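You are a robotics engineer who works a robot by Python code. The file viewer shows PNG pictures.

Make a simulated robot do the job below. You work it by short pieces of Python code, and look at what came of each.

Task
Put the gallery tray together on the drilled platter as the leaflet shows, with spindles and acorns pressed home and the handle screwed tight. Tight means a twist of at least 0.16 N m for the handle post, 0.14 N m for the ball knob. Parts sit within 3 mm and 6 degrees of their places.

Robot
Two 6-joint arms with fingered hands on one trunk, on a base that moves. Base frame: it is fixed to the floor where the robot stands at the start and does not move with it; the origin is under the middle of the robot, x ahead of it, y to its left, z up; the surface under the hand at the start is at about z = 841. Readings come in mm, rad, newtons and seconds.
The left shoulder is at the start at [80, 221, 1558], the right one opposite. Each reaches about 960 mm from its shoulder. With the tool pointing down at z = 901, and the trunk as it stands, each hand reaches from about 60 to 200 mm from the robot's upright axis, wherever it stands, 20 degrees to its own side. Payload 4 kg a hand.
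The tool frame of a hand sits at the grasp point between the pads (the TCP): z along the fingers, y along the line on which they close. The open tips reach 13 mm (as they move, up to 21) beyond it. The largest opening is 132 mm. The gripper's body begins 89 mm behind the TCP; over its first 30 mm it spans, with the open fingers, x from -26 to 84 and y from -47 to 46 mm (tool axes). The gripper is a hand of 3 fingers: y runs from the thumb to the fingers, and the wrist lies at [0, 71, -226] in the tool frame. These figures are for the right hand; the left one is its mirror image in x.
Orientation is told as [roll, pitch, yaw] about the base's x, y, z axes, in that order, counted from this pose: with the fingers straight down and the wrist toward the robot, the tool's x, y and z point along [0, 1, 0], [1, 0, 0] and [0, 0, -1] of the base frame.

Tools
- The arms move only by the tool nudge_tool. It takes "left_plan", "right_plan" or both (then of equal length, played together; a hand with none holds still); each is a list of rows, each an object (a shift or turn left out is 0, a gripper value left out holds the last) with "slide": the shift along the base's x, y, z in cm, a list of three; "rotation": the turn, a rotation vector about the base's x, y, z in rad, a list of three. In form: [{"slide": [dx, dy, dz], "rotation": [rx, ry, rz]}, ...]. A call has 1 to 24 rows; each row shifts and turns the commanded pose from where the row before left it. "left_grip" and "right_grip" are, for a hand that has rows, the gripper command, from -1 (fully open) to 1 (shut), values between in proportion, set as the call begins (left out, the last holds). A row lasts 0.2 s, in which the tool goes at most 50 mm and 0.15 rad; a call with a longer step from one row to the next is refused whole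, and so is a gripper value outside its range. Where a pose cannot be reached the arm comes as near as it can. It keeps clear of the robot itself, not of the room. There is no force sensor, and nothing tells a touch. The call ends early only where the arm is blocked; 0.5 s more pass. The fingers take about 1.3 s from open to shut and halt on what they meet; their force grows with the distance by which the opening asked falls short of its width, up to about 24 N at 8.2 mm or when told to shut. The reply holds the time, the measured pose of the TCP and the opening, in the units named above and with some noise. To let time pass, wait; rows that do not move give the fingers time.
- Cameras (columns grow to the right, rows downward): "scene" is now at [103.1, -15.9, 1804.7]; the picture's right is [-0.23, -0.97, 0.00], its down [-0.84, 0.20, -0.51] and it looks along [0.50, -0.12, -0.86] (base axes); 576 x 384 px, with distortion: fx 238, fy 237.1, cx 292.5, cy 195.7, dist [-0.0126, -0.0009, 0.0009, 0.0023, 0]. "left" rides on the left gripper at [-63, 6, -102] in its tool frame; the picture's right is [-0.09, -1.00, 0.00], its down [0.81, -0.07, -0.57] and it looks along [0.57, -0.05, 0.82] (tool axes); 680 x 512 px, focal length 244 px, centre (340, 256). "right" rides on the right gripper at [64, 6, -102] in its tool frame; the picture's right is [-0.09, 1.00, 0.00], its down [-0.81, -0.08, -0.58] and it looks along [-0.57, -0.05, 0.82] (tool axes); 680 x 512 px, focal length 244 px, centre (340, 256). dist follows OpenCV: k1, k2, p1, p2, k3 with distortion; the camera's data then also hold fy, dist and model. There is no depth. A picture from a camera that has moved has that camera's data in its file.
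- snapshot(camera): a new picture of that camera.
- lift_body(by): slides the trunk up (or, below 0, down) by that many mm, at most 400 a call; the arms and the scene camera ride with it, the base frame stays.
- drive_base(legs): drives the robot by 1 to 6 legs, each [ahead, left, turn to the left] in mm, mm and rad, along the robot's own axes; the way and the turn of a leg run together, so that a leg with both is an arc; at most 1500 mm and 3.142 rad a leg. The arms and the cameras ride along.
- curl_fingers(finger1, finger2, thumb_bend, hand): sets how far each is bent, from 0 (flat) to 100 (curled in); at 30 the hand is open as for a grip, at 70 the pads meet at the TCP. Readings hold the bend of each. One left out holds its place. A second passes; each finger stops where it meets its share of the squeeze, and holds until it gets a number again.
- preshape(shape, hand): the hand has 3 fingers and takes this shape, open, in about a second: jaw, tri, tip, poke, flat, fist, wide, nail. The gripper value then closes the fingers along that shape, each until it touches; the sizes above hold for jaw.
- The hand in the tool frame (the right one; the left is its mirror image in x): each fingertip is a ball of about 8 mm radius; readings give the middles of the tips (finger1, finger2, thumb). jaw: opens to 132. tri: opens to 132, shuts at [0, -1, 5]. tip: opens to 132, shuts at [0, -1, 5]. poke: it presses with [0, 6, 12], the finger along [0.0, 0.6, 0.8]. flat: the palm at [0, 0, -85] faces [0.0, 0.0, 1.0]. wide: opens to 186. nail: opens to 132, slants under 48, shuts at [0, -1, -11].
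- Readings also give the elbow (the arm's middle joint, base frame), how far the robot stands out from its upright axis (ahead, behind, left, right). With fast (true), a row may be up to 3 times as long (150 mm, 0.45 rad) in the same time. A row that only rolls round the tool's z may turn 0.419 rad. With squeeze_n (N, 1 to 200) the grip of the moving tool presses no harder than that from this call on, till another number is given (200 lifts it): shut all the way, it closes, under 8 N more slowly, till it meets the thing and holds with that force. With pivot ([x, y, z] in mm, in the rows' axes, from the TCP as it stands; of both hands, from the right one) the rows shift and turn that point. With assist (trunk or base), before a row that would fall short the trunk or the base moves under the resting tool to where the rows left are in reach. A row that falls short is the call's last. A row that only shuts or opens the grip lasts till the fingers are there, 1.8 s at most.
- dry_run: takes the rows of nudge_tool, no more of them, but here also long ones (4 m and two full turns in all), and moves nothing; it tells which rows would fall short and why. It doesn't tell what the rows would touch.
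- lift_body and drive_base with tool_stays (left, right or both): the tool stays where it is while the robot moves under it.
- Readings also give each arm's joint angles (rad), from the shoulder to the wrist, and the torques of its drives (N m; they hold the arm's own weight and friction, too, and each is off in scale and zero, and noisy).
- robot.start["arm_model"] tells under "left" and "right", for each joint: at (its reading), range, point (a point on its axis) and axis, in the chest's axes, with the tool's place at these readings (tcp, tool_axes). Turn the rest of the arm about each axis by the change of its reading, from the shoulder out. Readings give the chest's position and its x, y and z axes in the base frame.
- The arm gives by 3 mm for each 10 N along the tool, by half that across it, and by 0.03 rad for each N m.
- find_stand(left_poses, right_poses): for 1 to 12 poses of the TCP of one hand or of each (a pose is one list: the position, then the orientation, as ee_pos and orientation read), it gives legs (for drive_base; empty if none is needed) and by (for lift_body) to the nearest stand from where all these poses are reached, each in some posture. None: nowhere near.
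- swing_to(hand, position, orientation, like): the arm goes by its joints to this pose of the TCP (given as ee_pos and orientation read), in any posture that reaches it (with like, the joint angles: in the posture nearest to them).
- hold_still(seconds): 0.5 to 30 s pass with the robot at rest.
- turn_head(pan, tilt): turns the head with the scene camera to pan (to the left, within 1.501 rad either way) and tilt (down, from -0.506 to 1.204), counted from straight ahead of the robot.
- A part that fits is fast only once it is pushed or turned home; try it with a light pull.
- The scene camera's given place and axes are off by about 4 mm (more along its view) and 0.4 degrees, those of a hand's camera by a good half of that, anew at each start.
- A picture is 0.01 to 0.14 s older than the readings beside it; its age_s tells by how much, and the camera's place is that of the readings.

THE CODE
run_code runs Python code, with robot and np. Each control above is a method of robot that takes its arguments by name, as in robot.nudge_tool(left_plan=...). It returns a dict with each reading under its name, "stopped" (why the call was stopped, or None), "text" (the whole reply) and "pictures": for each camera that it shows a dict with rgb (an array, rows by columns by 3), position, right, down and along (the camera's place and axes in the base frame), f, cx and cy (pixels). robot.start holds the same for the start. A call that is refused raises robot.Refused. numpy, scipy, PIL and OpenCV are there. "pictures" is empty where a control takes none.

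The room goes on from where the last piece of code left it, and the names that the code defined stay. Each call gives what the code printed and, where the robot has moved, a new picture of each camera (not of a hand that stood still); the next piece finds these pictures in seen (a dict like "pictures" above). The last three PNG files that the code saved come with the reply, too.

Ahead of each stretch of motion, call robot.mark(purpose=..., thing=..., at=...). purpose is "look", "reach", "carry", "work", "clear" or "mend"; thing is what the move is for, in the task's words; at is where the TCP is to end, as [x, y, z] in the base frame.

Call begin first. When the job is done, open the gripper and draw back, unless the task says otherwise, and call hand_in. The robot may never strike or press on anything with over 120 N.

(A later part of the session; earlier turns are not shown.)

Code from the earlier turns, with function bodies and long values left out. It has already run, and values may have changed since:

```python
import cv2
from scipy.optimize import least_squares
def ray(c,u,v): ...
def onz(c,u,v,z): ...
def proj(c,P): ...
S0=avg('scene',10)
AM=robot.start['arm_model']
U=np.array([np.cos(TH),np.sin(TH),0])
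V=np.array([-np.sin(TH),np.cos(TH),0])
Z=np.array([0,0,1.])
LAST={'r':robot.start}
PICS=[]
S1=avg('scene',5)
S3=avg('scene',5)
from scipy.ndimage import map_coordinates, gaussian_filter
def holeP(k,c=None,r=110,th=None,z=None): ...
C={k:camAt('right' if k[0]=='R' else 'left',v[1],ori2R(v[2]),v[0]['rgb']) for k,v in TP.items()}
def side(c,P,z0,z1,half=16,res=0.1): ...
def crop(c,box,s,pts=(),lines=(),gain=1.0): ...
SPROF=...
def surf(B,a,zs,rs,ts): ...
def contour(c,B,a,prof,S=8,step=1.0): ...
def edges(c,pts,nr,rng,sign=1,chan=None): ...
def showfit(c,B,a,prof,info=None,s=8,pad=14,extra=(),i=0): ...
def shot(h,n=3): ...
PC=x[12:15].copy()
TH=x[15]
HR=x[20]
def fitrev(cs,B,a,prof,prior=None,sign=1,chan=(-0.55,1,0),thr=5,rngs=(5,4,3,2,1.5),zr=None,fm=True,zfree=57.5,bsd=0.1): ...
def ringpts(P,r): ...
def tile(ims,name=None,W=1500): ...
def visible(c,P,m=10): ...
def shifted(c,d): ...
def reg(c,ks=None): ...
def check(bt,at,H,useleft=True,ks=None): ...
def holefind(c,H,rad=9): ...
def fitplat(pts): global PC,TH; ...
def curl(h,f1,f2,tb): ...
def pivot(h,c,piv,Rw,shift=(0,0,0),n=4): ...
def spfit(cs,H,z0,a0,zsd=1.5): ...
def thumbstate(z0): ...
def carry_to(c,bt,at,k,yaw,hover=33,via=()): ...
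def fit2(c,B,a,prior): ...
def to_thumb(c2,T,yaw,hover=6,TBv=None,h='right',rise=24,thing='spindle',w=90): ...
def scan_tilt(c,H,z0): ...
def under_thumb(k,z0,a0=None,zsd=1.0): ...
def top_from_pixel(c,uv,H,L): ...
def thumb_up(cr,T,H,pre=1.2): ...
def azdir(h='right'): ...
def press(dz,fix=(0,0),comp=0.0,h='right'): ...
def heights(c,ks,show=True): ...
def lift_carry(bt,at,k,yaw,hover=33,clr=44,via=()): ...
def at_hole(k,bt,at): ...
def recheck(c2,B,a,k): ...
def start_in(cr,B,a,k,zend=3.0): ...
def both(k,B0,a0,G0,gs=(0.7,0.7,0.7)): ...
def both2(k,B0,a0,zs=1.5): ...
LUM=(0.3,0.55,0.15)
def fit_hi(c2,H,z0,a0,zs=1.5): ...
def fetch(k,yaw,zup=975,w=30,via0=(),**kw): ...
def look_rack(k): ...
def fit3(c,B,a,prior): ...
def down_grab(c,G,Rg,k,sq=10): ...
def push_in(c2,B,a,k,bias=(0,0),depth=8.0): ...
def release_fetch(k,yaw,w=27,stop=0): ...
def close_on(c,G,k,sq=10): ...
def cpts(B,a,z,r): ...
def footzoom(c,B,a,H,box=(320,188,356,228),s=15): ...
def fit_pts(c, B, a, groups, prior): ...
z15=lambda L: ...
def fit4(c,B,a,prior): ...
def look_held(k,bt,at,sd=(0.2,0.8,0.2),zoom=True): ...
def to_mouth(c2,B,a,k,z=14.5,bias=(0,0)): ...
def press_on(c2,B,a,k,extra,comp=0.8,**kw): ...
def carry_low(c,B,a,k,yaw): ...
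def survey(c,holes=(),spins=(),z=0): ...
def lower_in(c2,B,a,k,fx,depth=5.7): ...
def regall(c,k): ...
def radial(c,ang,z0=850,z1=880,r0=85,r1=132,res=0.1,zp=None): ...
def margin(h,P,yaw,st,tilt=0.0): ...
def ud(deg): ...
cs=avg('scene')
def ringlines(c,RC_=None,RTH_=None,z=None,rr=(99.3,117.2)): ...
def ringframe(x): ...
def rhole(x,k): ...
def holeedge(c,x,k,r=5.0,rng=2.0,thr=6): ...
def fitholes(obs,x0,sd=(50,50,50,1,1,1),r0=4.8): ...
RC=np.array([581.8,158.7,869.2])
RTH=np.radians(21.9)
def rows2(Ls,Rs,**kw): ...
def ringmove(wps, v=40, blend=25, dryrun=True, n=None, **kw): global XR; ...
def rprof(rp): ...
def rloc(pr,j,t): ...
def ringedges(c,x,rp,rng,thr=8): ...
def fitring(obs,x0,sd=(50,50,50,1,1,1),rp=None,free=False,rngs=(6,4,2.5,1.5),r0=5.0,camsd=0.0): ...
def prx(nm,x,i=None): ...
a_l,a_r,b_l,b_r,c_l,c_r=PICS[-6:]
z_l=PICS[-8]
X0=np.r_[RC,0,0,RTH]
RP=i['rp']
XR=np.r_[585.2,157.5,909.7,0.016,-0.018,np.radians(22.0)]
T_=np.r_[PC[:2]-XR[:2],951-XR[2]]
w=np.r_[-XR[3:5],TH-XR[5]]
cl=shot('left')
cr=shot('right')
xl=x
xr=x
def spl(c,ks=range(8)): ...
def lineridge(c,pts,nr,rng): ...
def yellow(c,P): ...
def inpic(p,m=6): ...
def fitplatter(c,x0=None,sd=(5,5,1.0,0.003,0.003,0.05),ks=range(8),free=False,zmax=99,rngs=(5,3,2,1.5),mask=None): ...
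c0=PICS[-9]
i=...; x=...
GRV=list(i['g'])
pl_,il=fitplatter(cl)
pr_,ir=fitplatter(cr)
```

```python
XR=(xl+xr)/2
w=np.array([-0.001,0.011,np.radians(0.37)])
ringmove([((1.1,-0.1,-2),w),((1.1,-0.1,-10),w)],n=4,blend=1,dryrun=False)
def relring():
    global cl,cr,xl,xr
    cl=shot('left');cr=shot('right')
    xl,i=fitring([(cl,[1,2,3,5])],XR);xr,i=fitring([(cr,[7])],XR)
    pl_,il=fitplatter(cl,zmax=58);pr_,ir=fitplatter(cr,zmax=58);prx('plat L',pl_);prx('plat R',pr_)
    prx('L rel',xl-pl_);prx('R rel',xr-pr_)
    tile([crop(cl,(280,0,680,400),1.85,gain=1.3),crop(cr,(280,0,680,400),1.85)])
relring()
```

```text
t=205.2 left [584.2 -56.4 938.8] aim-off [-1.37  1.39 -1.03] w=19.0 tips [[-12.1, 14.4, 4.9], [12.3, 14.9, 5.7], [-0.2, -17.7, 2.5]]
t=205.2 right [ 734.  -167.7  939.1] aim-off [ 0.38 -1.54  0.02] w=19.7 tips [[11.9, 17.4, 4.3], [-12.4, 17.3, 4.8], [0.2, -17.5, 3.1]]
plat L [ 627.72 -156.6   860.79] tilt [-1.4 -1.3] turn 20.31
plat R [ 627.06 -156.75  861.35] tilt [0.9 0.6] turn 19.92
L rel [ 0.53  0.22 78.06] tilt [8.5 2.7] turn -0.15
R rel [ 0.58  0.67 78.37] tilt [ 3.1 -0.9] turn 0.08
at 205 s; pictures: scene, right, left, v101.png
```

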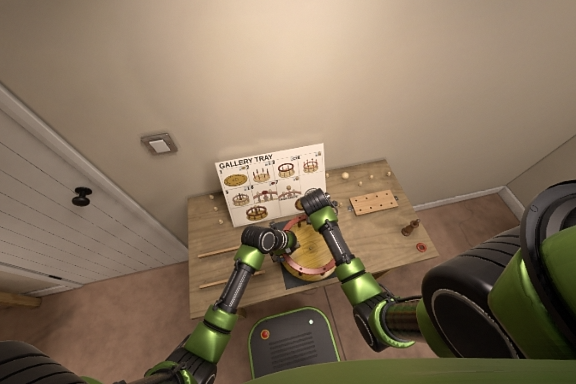

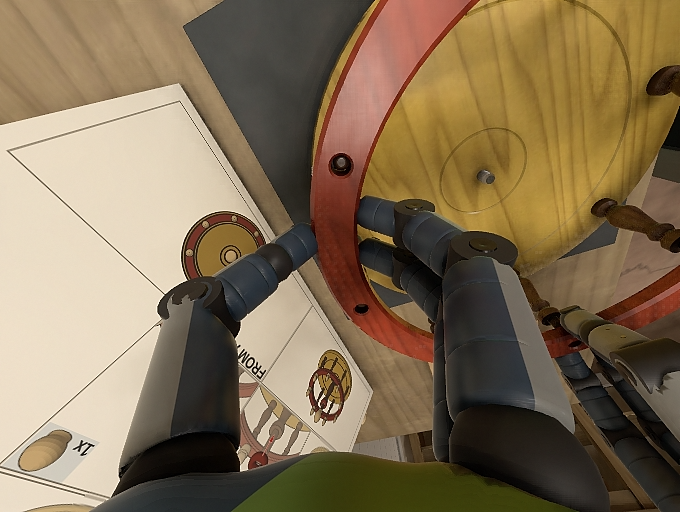

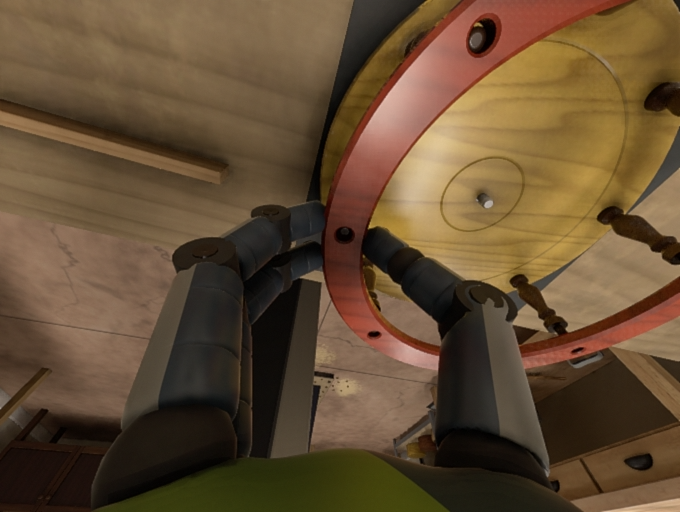

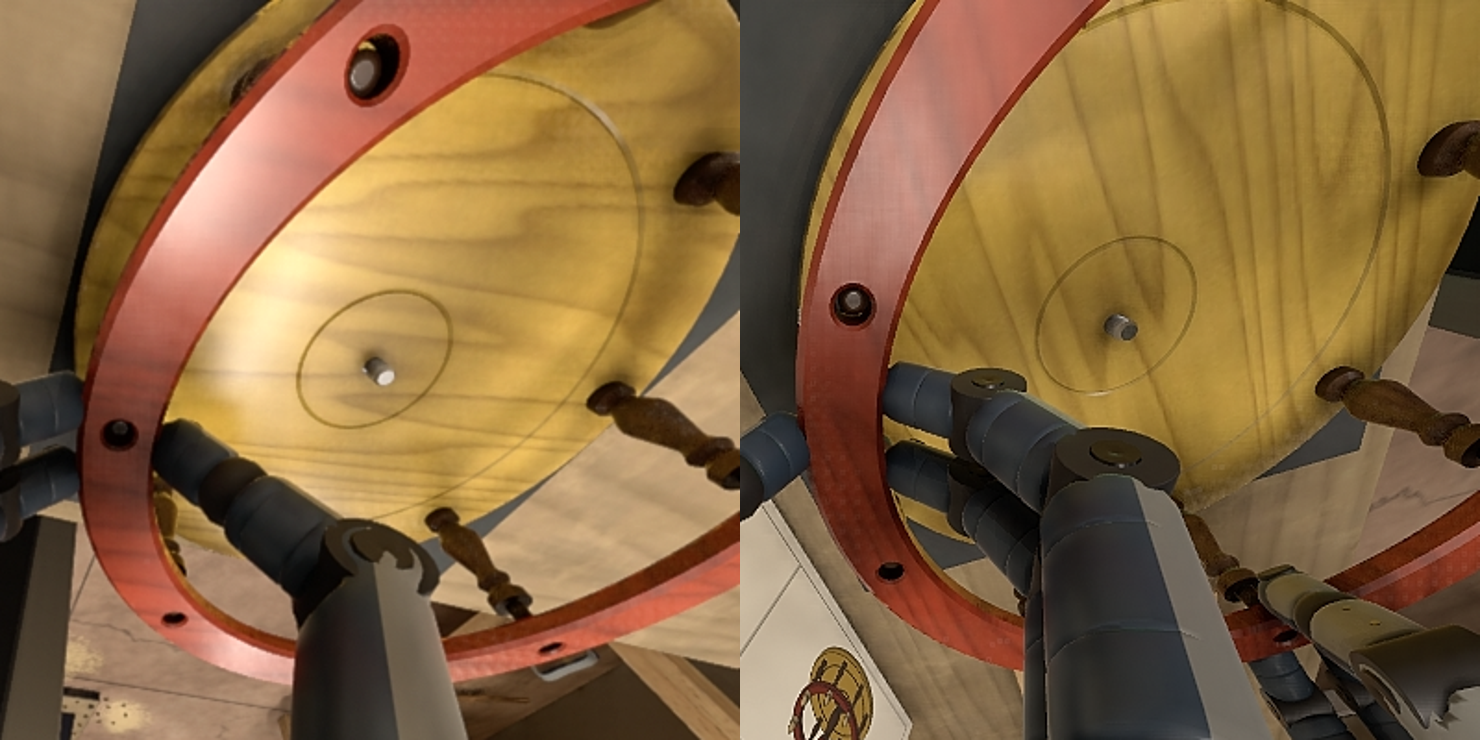

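```python
XR=(xl+xr)/2
ringmove([((-0.4,-0.4,-12.8),(-0.004,0,0))],n=4,blend=1,dryrun=False)
relring()
print(LAST['r']['left_joint torques'],LAST['r']['right_joint torques'],PICS[-4]['rd']['left_joint torques'],PICS[-4]['rd']['right_joint torques'])
```

```text
t=206.5 left [583.5 -56.  927.5] aim-off [-1.67  2.19  0.87] w=19.0 tips [[-12.1, 14.4, 4.9], [12.3, 14.9, 5.7], [-0.2, -17.7, 2.5]]
t=206.5 right [ 733.6 -167.7  925.9] aim-off [ 0.38 -1.14 -0.43] w=19.7 tips [[11.9, 17.4, 4.3], [-12.4, 17.3, 4.8], [0.2, -17.5, 3.1]]
plat L [ 627.47 -156.19  861.88] tilt [-0.7  0. ] turn 20.36
plat R [ 626.98 -157.63  861.65] tilt [0.8 1.1] turn 20.02
L rel [ 0.26  0.31 66.11] tilt [0.8 2.9] turn 0.08
R rel [ 0.39  0.8  66.33] tilt [-1.9  0.8] turn 0.37
[-2.11, 5.66, 0.86, 8.45, 0.17, -0.28, -0.04] [1.19, 9.24, -1.33, 5.42, -0.13, 0.21, 0.06] [-1.58, 6.6, 0.85, 9.27, 0.19, 0.06, -0.2] [0.12, 10.86, -1.77, 6.55, -0.25, 0.37, 0.14]
at 207 s; pictures: scene, right, left, v102.png
```

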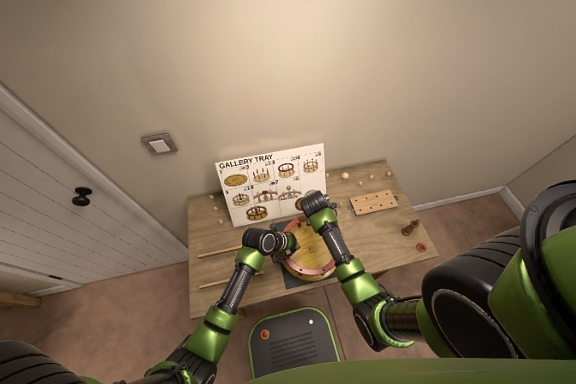

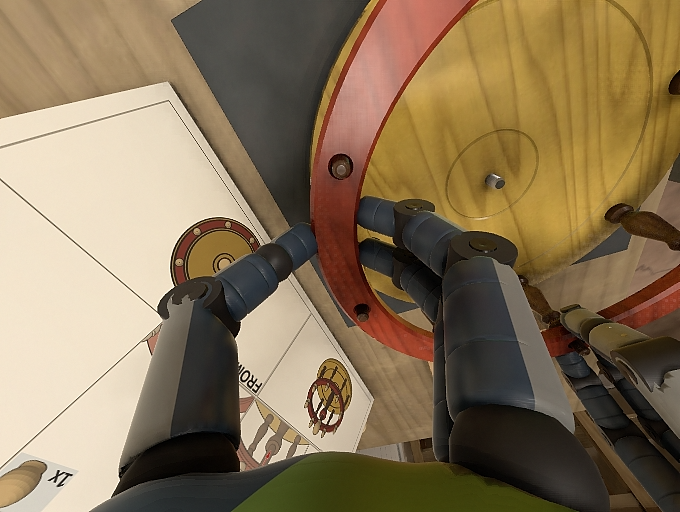

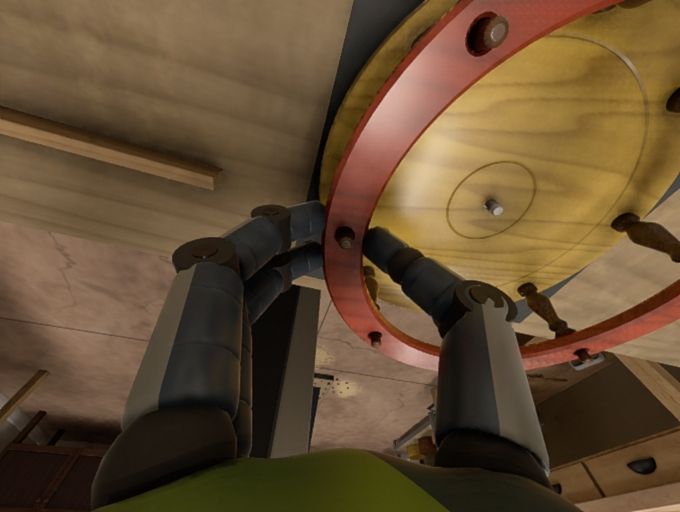

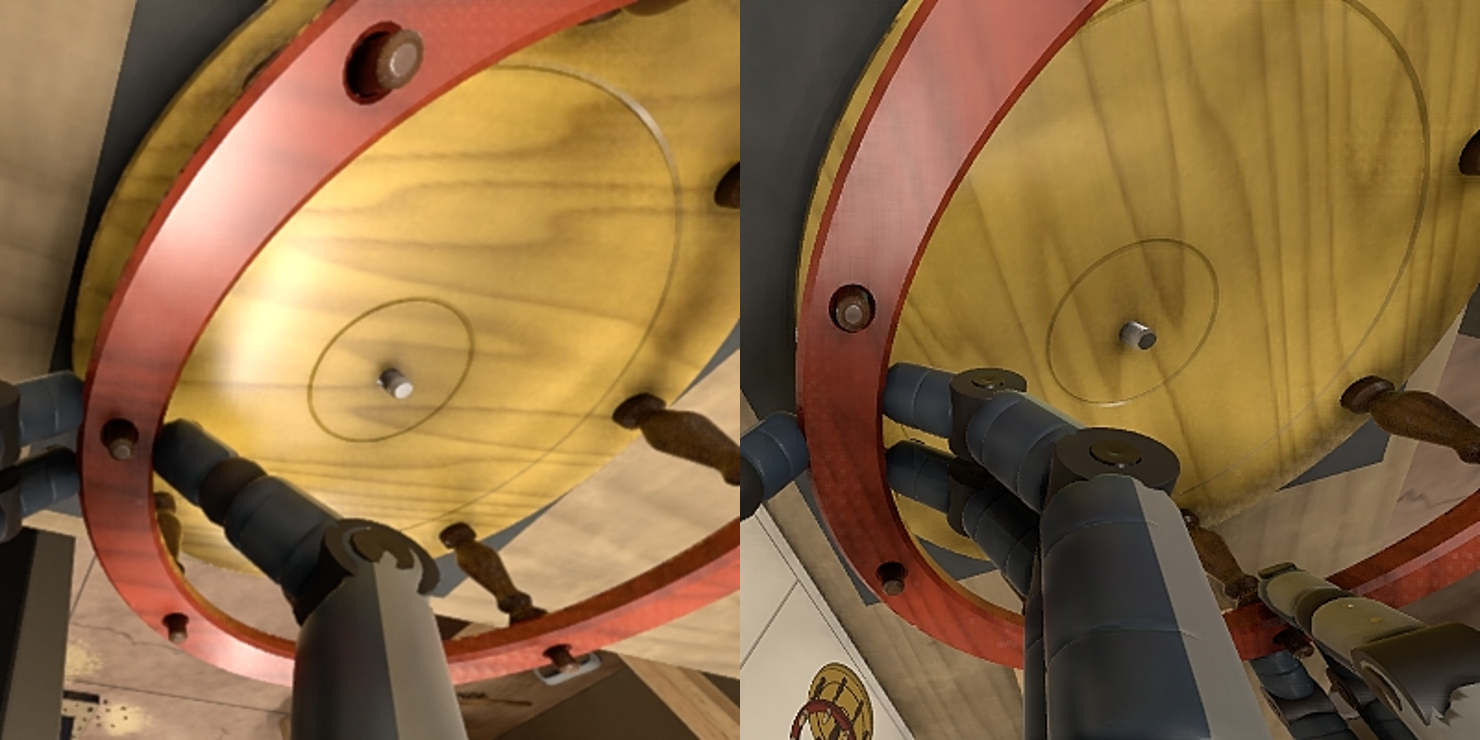

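```python
AC={'L1':(768,224),'L2':(831,254),'L3':(896,283),'R1':(829,-310),'R2':(934,-422),'R3':(971,-483),'R4':(991,-574),'R5':(992,-272),'ball':(980,-356)}
print(len(PICS),type(C),list(C.keys()) if isinstance(C,dict) else len(C))
def cands(P,pics=None,maxd=600):
    out=[]
    for i,c in enumerate(PICS if pics is None else pics):
        if not visible(c,P,14): continue
        dep=(np.array(P)-c['position'])@c['along'];d=np.linalg.norm(np.array(P)-c['position'])
        uv=proj(c,P)[0].round().astype(int);q=c['rgb'][uv[1]-2:uv[1]+3,uv[0]-2:uv[0]+3].reshape(-1,3).mean(0)
        if q[0]>105 and q[2]<0.8*q[0] and q[1]>0.7*q[0] and q[1]<q[0] and d<maxd: out.append((round(dep),i))
    return sorted(out)
ims=[]
for nm,(x,y) in AC.items():
    P=np.array([x,y,852.]);L=cands(P);print(nm,L[:14],len(L))
    used=[]
    for dep,i in L:
        c=PICS[i]
        if any(np.linalg.norm(c['position']-PICS[j]['position'])<25 for j in used): continue
        used.append(i);im=side(c,P,832,877,half=22,res=0.18);cv2.putText(im,f'{nm} #{i} {dep}',(60,240),0,0.55,(0,255,0),1);ims.append(im)
        if len(used)==3: break
tile(ims)
```

```text
146 <class 'dict'> ['R0', 'R1', 'R2', 'R3', 'L0', 'L1', 'L2', 'L3', 'R4', 'R5', 'R6']
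L1 [(182, 137), (185, 135), (305, 64), (305, 65), (306, 66), (306, 67), (308, 68), (345, 30), (345, 69), (346, 31), (347, 32), (347, 40), (348, 38), (352, 15)] 58
L2 [(384, 83), (397, 54), (398, 56), (399, 52), (400, 50), (402, 48), (420, 106), (421, 113), (422, 114), (432, 111), (433, 108), (439, 109)] 12
L3 [(227, 137), (407, 31), (407, 32), (413, 45), (418, 42), (418, 43), (422, 54), (422, 79), (422, 81), (423, 52), (424, 50), (425, 48), (433, 47), (434, 19)] 19
R1 [(114, 108), (115, 113), (115, 114), (117, 107), (121, 109), (123, 112), (128, 106), (128, 111), (162, 128), (162, 129), (168, 127), (174, 126), (187, 125), (193, 117)] 26
R2 [(167, 17), (189, 3), (192, 71), (194, 105), (195, 104), (207, 97), (218, 123), (219, 124), (221, 4), (234, 116), (238, 115), (239, 60), (262, 0)] 13
R3 [(141, 17), (166, 70), (166, 71), (167, 1), (167, 3), (168, 2), (181, 58), (181, 59), (183, 98), (197, 123), (198, 124), (199, 4), (213, 60), (216, 115)] 15
R4 [(126, 105), (127, 104), (153, 96), (157, 123), (158, 124), (169, 116), (174, 115), (198, 0)] 8
R5 [(221, 128), (222, 129), (227, 127), (233, 126), (246, 125), (259, 17), (282, 2), (284, 1), (284, 71), (285, 70), (286, 105), (287, 104), (298, 59), (299, 58)] 23
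ball [(237, 70), (237, 71), (239, 105), (240, 104), (252, 97), (253, 98), (253, 130), (264, 123), (265, 124), (269, 96), (279, 116), (283, 115), (308, 0)] 13
at 207 s; pictures: v103.png
```

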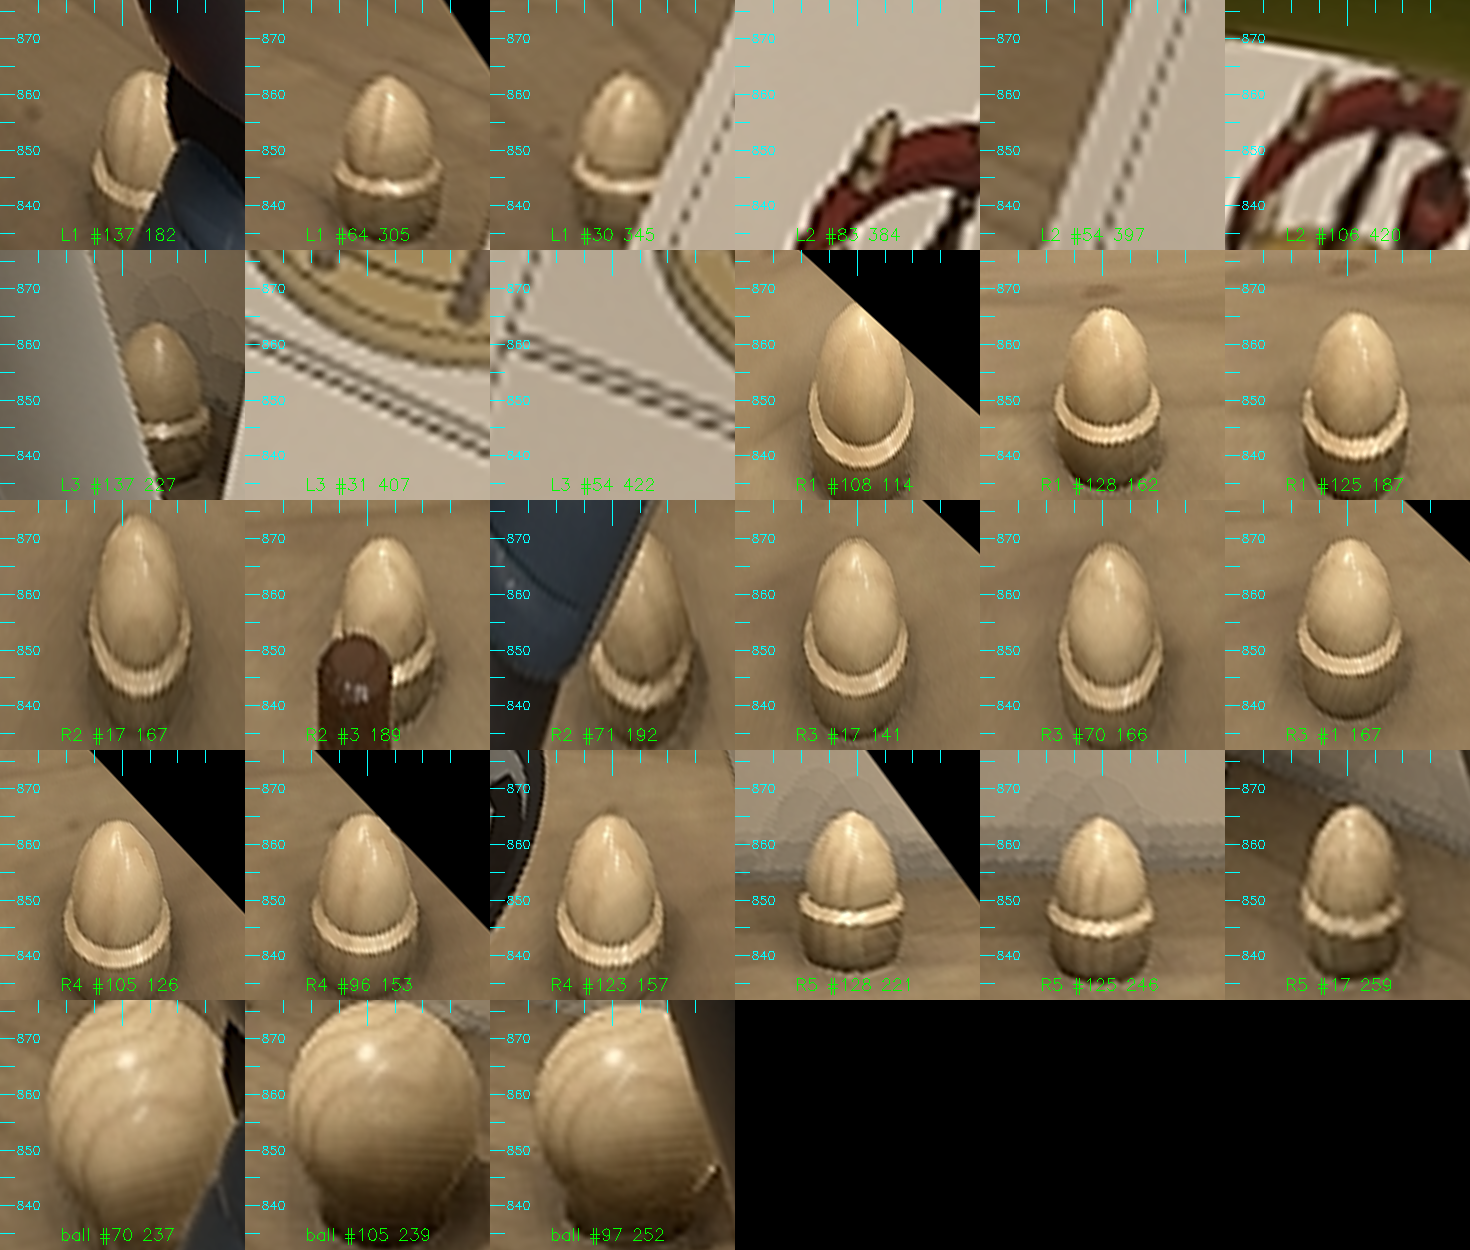

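```python
APROF=[(0,7.3),(3,8.5),(6,9.2),(7.5,9.3),(8.7,8.0),(9,7.7),(12,7.6),(15,7.1),(18,5.9),(21,4.0),(23,2.1),(24,0.3)]
print(LUM)
VW={'L1':[64,30,135,69],'R1':[108,128,125,117,106,112],'R2':[17,3,4,123,60,0],'R3':[17,70,1,58,123,4],'R4':[105,96,123,116,0],'R5':[128,125,17,2,71,105]}
ims=[];AP={}
for nm,L in VW.items():
    B=np.r_[AC[nm],841.]
    cs_=[PICS[i] for i in L]
    b,a,inf=fitrev(cs_,B,Z,APROF,prior=lambda b,a:np.r_[(b[2]-841)/1.0,a[:2]/0.002],sign=-1,chan=LUM,thr=6,rngs=(5,3,2),zr=(7,30),fm=False)
    print(nm,b,inf['n'],round(inf['rms'],2));AP[nm]=b
    for j,c in enumerate(cs_[:4]):
        b1,a1,i1=fitrev([c],b,Z,APROF,prior=lambda q,a:np.r_[(q[2]-841)/0.2,a[:2]/0.002],sign=-1,chan=LUM,thr=6,rngs=(3,2,1.5),zr=(7,30),fm=False)
        print('   ',L[j],b1-b,round(i1['rms'],2))
        im=showfit(c,b1,Z,APROF,None,8,5);ims.append(cv2.resize(im,None,fx=260/im.shape[0],fy=260/im.shape[0]))
tile(ims)
```

```text
(0.3, 0.55, 0.15)
Traceback (most recent call last):
  File "code135", line 8, in <module>
    b,a,inf=fitrev(cs_,B,Z,APROF,prior=lambda b,a:np.r_[(b[2]-841)/1.0,a[:2]/0.002],sign=-1,chan=LUM,thr=6,rngs=(5,3,2),zr=(7,30),fm=False)
            ~~~~~~^^^^^^^^^^^^^^^^^^^^^^^^^^^^^^^^^^^^^^^^^^^^^^^^^^^^^^^^^^^^^^^^^^^^^^^^^^^^^^^^^^^^^^^^^^^^^^^^^^^^^^^^^^^^^^^^^^^^^^^^^
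  File "code29", line 7, in fitrev
    pts,nr,zs,rs,ts=contour(c,B,a,prof);s,st_=edges(c,pts,nr,rng,sign,chan);ok=st_>thr
                    ~~~~~~~^^^^^^^^^^^^
  File "code22", line 14, in contour
    pr=densify(prof);t=np.linspace(0,2*np.pi,72,endpoint=False)
  File "code22", line 9, in densify
    o+=[p+(q-p)*i/n for i in range(n)]
           ~^~
TypeError: unsupported operand type(s) for -: 'tuple' and 'tuple'
at 207 s; pictures: none, as the robot has not moved
```

```python
APROF=np.array(APROF,float)
ims=[];AP={}
for nm,L in VW.items():
    B=np.r_[AC[nm],841.]
    cs_=[PICS[i] for i in L]
    b,a,inf=fitrev(cs_,B,Z,APROF,prior=lambda b,a:np.r_[(b[2]-841)/1.0,a[:2]/0.002],sign=-1,chan=LUM,thr=6,rngs=(5,3,2),zr=(7,30),fm=False)
    print(nm,b,inf['n'],round(inf['rms'],2));AP[nm]=b
    for j,c in enumerate(cs_[:4]):
        b1,a1,i1=fitrev([c],b,Z,APROF,prior=lambda q,a:np.r_[(q[2]-841)/0.2,a[:2]/0.002],sign=-1,chan=LUM,thr=6,rngs=(3,2,1.5),zr=(7,30),fm=False)
        print('   ',L[j],b1-b,round(i1['rms'],2))
        im=showfit(c,b1,Z,APROF,None,8,5);ims.append(cv2.resize(im,None,fx=260/im.shape[0],fy=260/im.shape[0]))
tile(ims)
```

```text
L1 [771.16 222.19 839.69] 148 0.39
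    64 [-1.9  -3.5   1.31] 0.27
    30 [-1.73 -1.52  1.31] 0.27
    135 [-1.03 -1.08  1.32] 0.29
    69 [-1.47 -4.17  1.3 ] 0.28
R1 [ 829.33 -311.34  842.23] 395 0.48
    108 [ 0.98  0.09 -1.16] 0.36
    128 [ 2.24  0.68 -1.21] 0.35
    125 [ 0.3  -0.06 -1.21] 0.31
    117 [ 0.65  0.12 -1.22] 0.32
R2 [ 939.29 -423.62  840.58] 232 0.44
    17 [ 1.1  -0.04  0.43] 0.3
    3 [ 0.77 -0.37  0.42] 0.27
    4 [ 0.6  -0.25  0.42] 0.19
    123 [-0.31 -0.42  0.41] 0.31
R3 [ 974.89 -483.66  841.01] 327 0.49
    17 [0.55 0.06 0.02] 0.32
    70 [-0.86 -0.5   0.  ] 0.25
    1 [ 3.09 -0.65  0.01] 0.36
    58 [-2.16 -0.56  0.  ] 0.3
R4 [ 990.59 -573.16  841.1 ] 323 0.46
    105 [-0.4   0.34 -0.04] 0.39
    96 [ 1.2  -0.44 -0.06] 0.38
    123 [ 0.4  -0.45 -0.07] 0.32
    116 [ 0.48  0.24 -0.07] 0.35
R5 [ 994.33 -270.84  841.15] 240 0.4
    128 [ 0.84  0.32 -0.12] 0.3
    125 [-2.36 -0.9  -0.14] 0.25
    17 [ 0.63  0.83 -0.14] 0.28
    2 [ 3.75  2.91 -0.14] 0.23
at 207 s; pictures: v104.png
```

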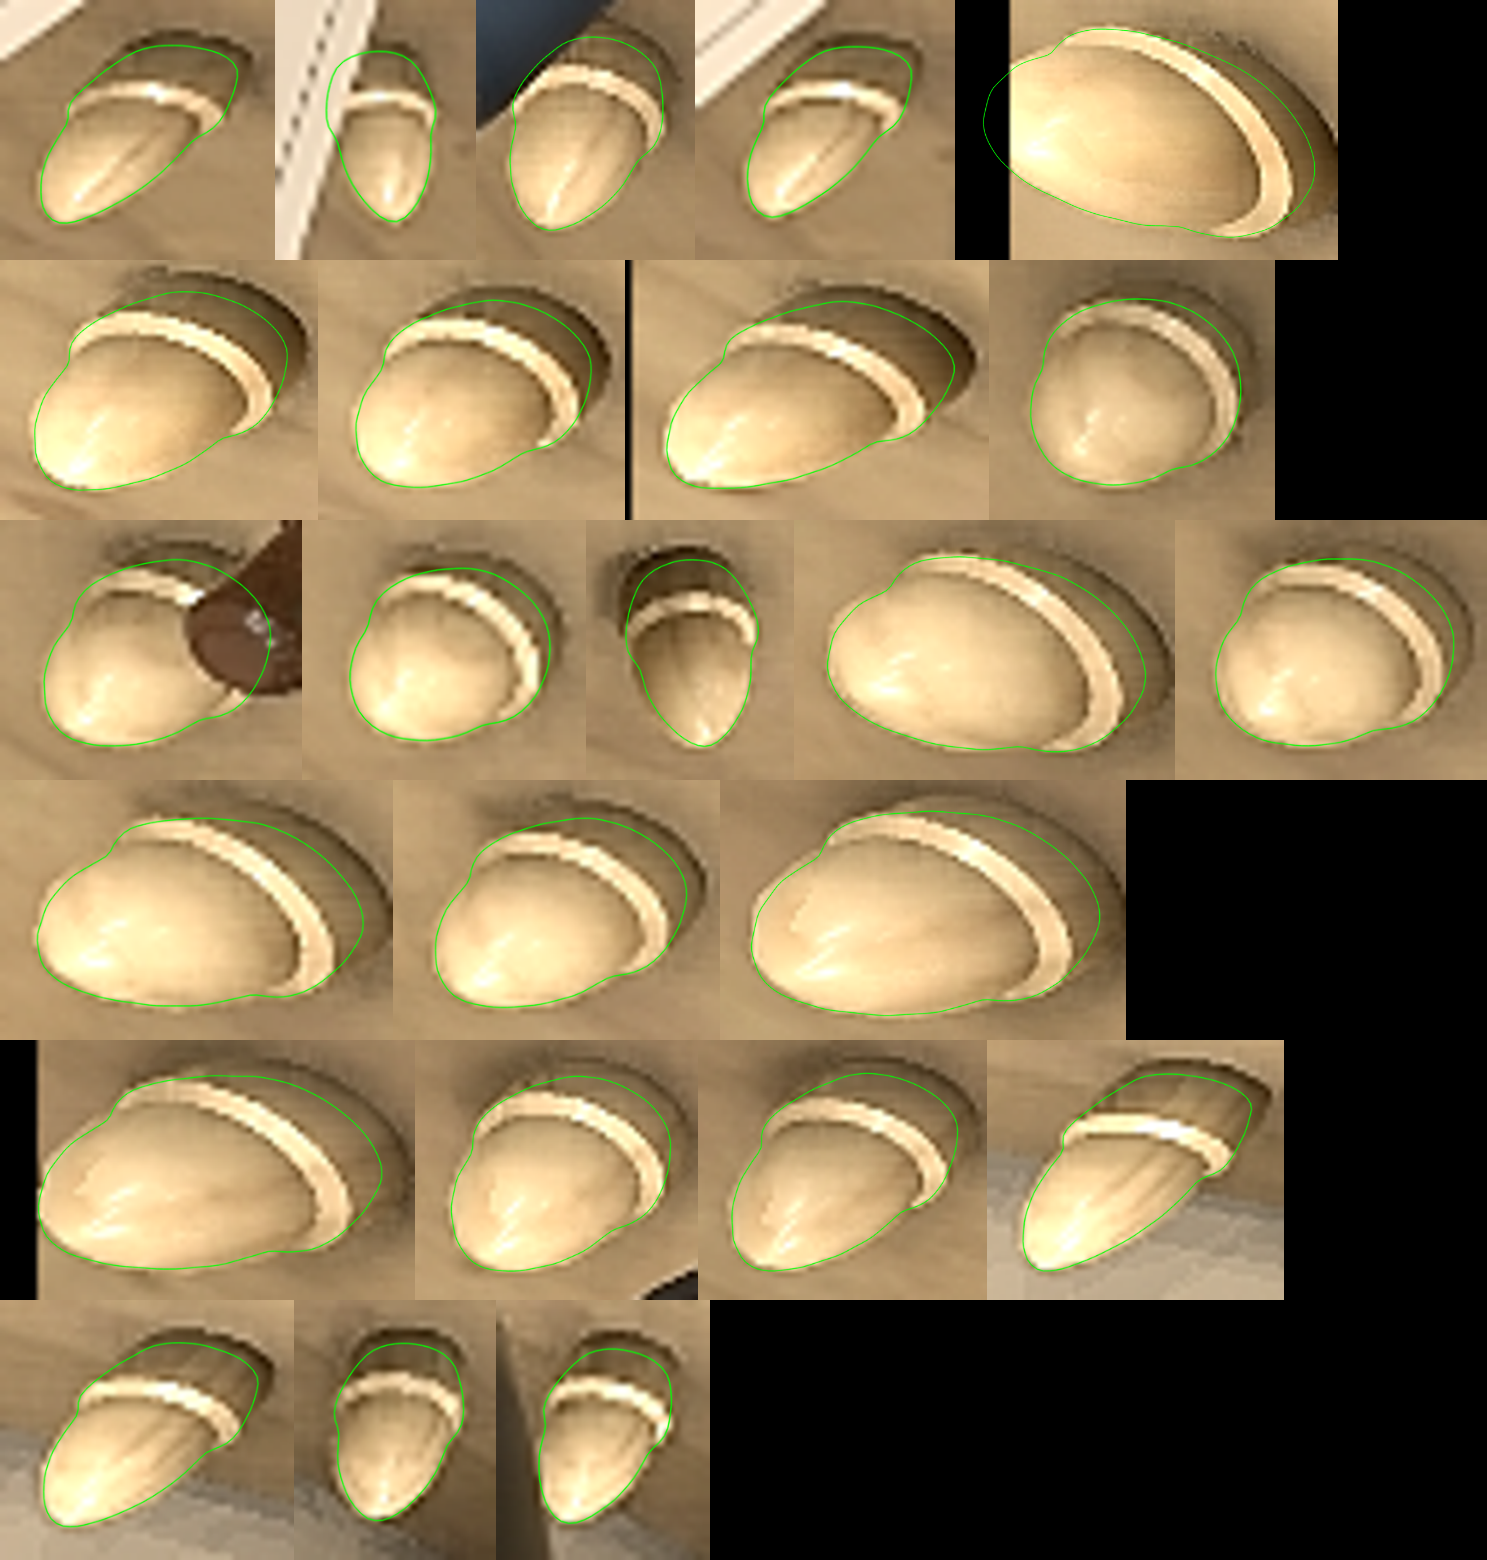

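```python
UV=lambda P:np.array([np.dot(P,U),np.dot(P,V),P[2]])
XY=lambda u,v,z:u*U+v*V+z*Z
for k,p in AP.items(): print(k,UV(p))
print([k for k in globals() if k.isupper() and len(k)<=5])
tile([crop(cs,(170,130,450,330),5.2)])
tile([crop(PICS[128],(0,0,680,512),1.1),crop(PICS[0],(0,0,680,512),1.1),crop(PICS[4],(0,0,680,512),1.1),crop(PICS[123],(0,0,680,512),1.1)])
```

```text
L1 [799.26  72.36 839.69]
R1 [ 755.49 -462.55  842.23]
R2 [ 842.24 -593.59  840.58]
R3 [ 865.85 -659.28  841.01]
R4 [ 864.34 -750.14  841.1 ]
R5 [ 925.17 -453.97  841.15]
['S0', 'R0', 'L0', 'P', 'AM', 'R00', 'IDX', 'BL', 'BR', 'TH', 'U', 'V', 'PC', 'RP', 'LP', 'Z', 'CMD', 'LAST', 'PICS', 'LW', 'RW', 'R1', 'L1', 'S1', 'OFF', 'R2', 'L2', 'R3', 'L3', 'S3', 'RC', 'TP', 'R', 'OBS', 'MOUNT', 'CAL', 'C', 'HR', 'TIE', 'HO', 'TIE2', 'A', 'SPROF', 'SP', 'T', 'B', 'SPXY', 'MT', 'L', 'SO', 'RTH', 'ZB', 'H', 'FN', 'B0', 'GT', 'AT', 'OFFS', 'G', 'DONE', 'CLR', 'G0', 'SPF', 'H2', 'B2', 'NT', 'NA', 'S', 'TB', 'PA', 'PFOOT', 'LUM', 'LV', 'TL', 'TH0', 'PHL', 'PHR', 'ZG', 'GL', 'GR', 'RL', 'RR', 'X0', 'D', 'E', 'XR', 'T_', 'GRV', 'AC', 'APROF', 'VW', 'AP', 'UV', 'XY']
at 207 s; pictures: v105.png, v106.png
```

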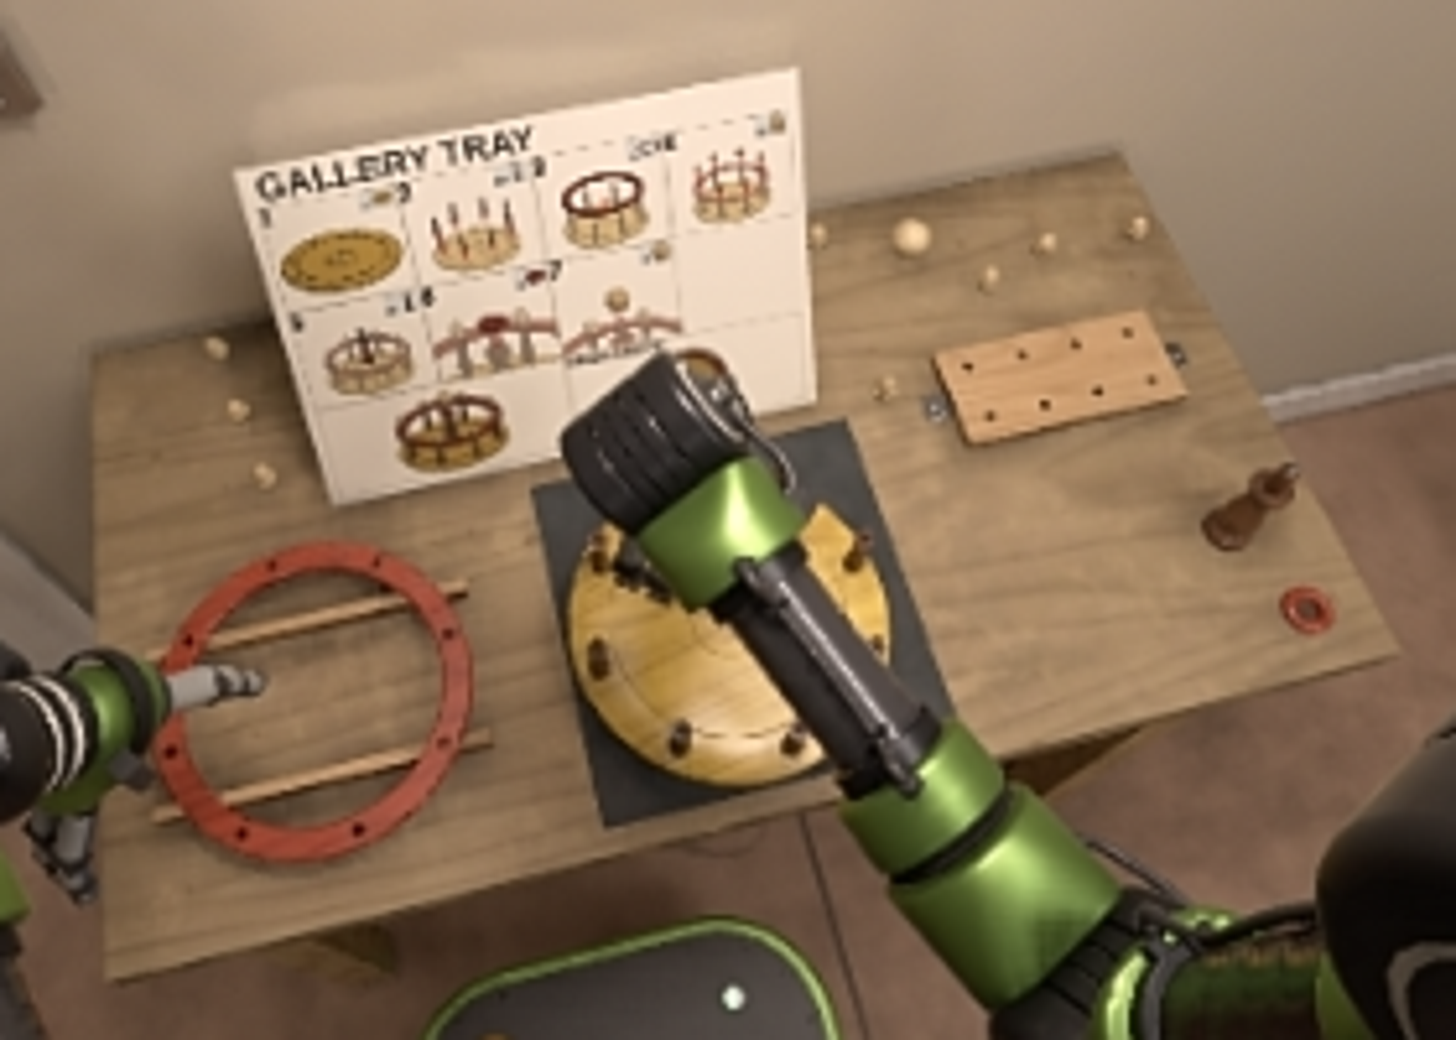

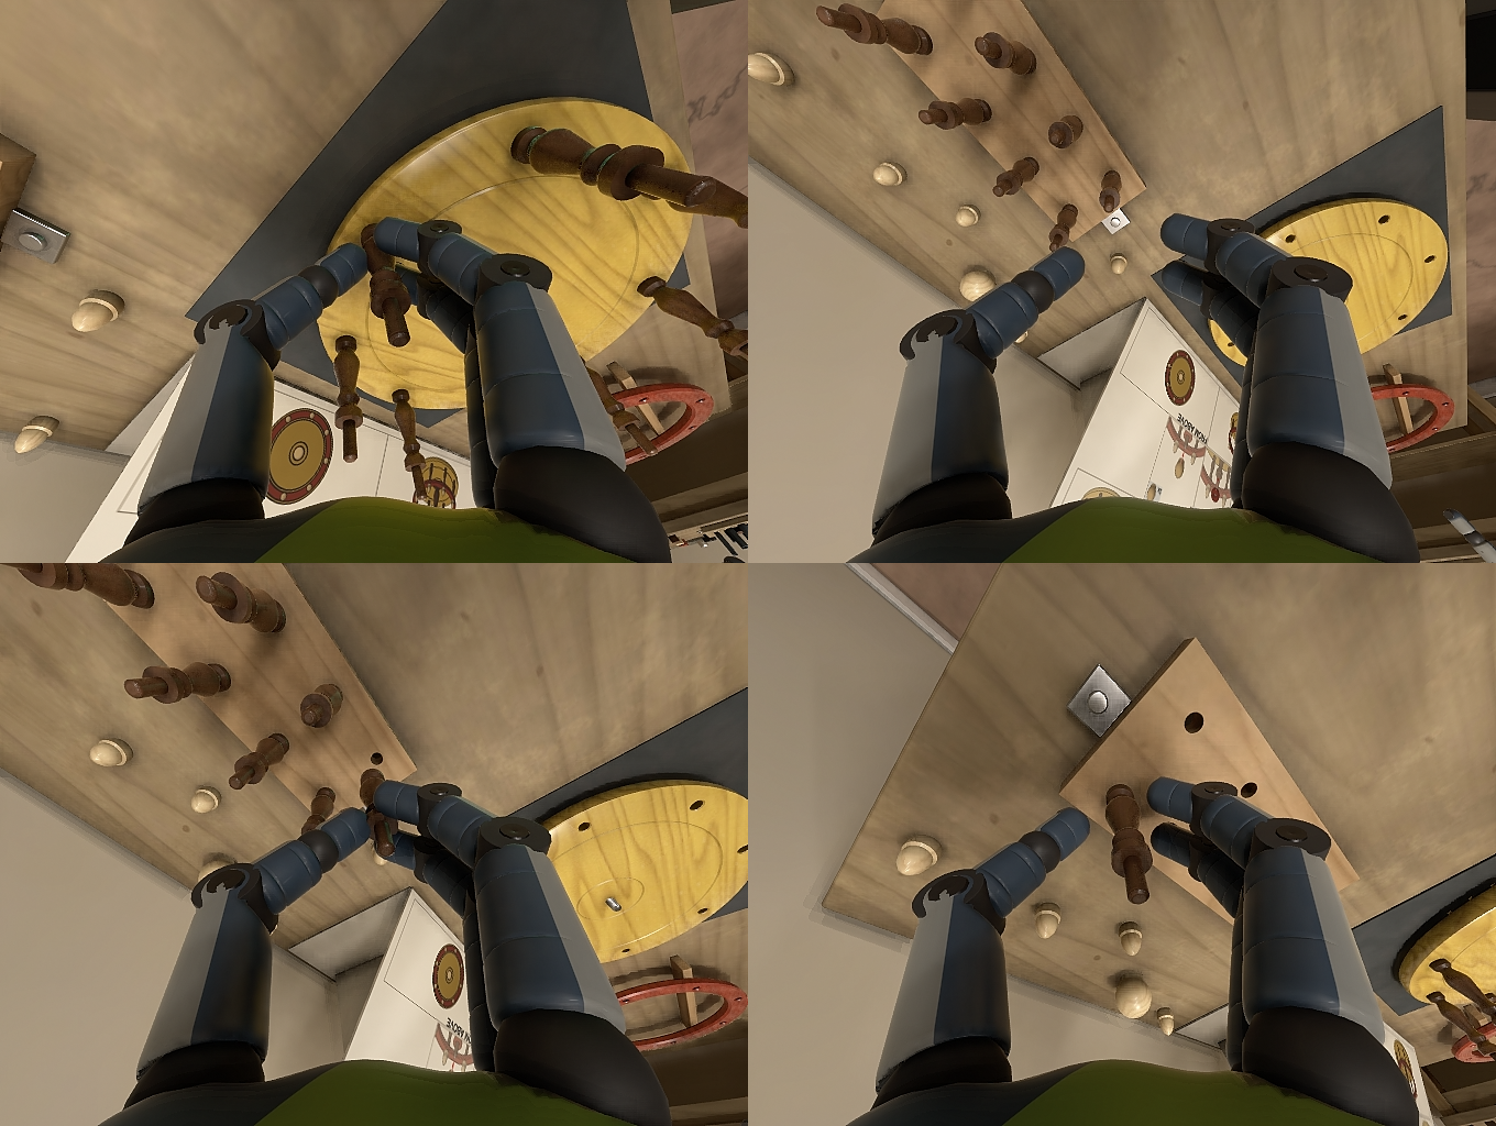

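```python
s=lambda x,y:(170+(x+0.5)/5.2-0.5,130+(y+0.5)/5.2-0.5)
for nm,(x,y) in dict(tBL=(92,350),tBR=(1120,152),tFR=(1399,656),tFL=(108,981),leafBL=(333,504),leafBR=(818,402),L1=(264,476),L2=(238,410),L3=(217,349),R1=(885,388),R2=(988,277),R3=(1045,241),R4=(1139,228),R5=(819,237)).items():
    print(nm,UV(onz(cs,*s(x,y),841 if nm[0] in 'tl' else 853)))
# wall from skirting / floor
print('floor-wall',UV(onz(cs,*s(1300,422),0)),UV(onz(cs,*s(1450,378),0)))
p0=PICS[0];q=lambda x,y,ox,oy:((x-ox)/1.1,(y-oy)/1.1)
print('leaf BR',UV(onz(p0,*q(1146,298,748,0),841)),'foot',UV(onz(p0,*q(1037,357,748,0),841)),'foot far',UV(onz(p0,*q(1079,388,748,0),841)))
p4=PICS[4];print('leaf BR',UV(onz(p4,*q(412,887,0,563),841)),'foot',UV(onz(p4,*q(287,950,0,563),841)),'table back',UV(onz(p4,*q(20,783,0,563),841)))
p5=PICS[123];print('table corner',UV(onz(p5,*q(822,906,748,563),841)),'skirt',UV(onz(p5,*q(900,602,748,563),0)))
# top corners: intersect the scene rays with the planes V=const of the side edges
for nm,(x,y),v in (('TL',(234,169),20),('TR',(799,68),-402)):
    d=ray(cs,*s(x,y));o=cs['position'];
    for uu in (880,900,920,940): t=(uu-o@U)/(d@U);print(nm,UV(o+t*d))
print(AM['right'])
```

```text
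tBL [969.67 218.38 841.  ]
tBR [ 968.34 -789.26  841.  ]
tFR [ 440.87 -784.79  841.  ]
tFL [440.59 213.4  841.  ]
leafBL [766.29  20.21 841.  ]
leafBR [ 765.34 -407.86  841.  ]
L1 [799.7  72.5 853. ]
L2 [868.82  89.64 853.  ]
L3 [936.07 103.85 853.  ]
R1 [ 759.3  -465.91  853.  ]
R2 [ 849.26 -597.88  853.  ]
R3 [ 875.53 -665.64  853.  ]
R4 [ 869.18 -758.76  853.  ]
R5 [ 929.25 -459.45  853.  ]
floor-wall [  955.82 -1404.19     0.  ] [  973.18 -1691.52     0.  ]
leaf BR [ 761.56 -398.96  841.  ] foot [ 953.65 -401.41  841.  ] foot far [ 955.36 -306.19  841.  ]
leaf BR [ 759.86 -399.5   841.  ] foot [ 955.01 -400.14  841.  ] table back [ 959.8  -695.01  841.  ]
table corner [ 954.93 -781.46  841.  ] skirt [  972.89 -1184.15     0.  ]
TL [ 880.     10.37 1148.23]
TL [ 900.     15.33 1125.71]
TL [ 920.     20.28 1103.19]
TL [ 940.     25.24 1080.67]
TR [ 880.   -390.46 1147.49]
TR [ 900.   -399.25 1124.94]
TR [ 920.   -408.04 1102.4 ]
TR [ 940.   -416.83 1079.85]
{'at': [0.0, 0.67649, 0.0, 0.65136, 0.0, -2.02353, 0.0], 'range': [[-1.8675, 1.8675], [-1.15192, 2.16421], [0.0, 0.0], [0.03491, 2.56563], [-2.86234, 2.86234], [-2.00713, 2.00713], [-3.00197, 3.00197]], 'point': [[74.0, -220.8, 104.0], [74.4, -220.8, 0.4], [145.2, -220.8, -87.1], [339.7, -220.8, -267.3], [437.0, -220.8, -330.1], [663.0, -220.8, -385.3], [618.3, -220.8, -439.1]], 'axis': [[0.0036, 0.0, -1.0], [0.0, -1.0, 0.0], [0.0, 0.0, 0.0], [0.0, -1.0, 0.0], [0.9715, 0.0, -0.2371], [0.0, -1.0, 0.0001], [-0.6382, -0.0001, -0.7699]], 'slides': [False, False, False, False, False, False, False], 'tcp': [593.6, -220.8, -611.3], 'tool_axes': [[0.0, 1.0, -0.0001], [1.0, 0.0, 0.006], [0.006, -0.0001, -1.0]], '_ax': [array([ 0.,  0., -1.]), array([ 0., -1.,  0.]), array([0., 0., 0.]), array([ 0., -1.,  0.]), array([ 0.97,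  0.  , -0.24]), array([ 0., -1.,  0.]), array([-0.64, -0.  , -0.77])], '_pt': array([[  74. , -220.8,  104. ],
       [  74.4, -220.8,    0.4],
       [ 145.2, -220.8,  -87.1],
       [ 339.7, -220.8, -267.3],
       [ 437. , -220.8, -330.1],
       [ 663. , -220.8, -385.3],
       [ 618.3, -220.8, -439.1]])}
at 207 s; pictures: none, as the robot has not moved
```

```python
print(UV(p5['position']))
print([ (k,round(float(v['position']@U)),round(float(v['position']@V))) for k,v in (('S0',S0),('S1',S1),('S3',S3),('cs',cs)) if isinstance(v,dict) and 'position' in v])
tile([crop(p5,(60,0,260,160),4,gain=1.2),crop(cs,(400,170,530,230),5.3,gain=1.2),crop(cs,(130,120,200,170),8),crop(p5,(30,260,200,380),4,gain=1.3)])
```

```text
[ 719.96 -737.68  987.12]
[('S0', 98, -35), ('S1', 97, -34), ('S3', 298, -278), ('cs', 297, -134)]
at 207 s; pictures: v107.png
```

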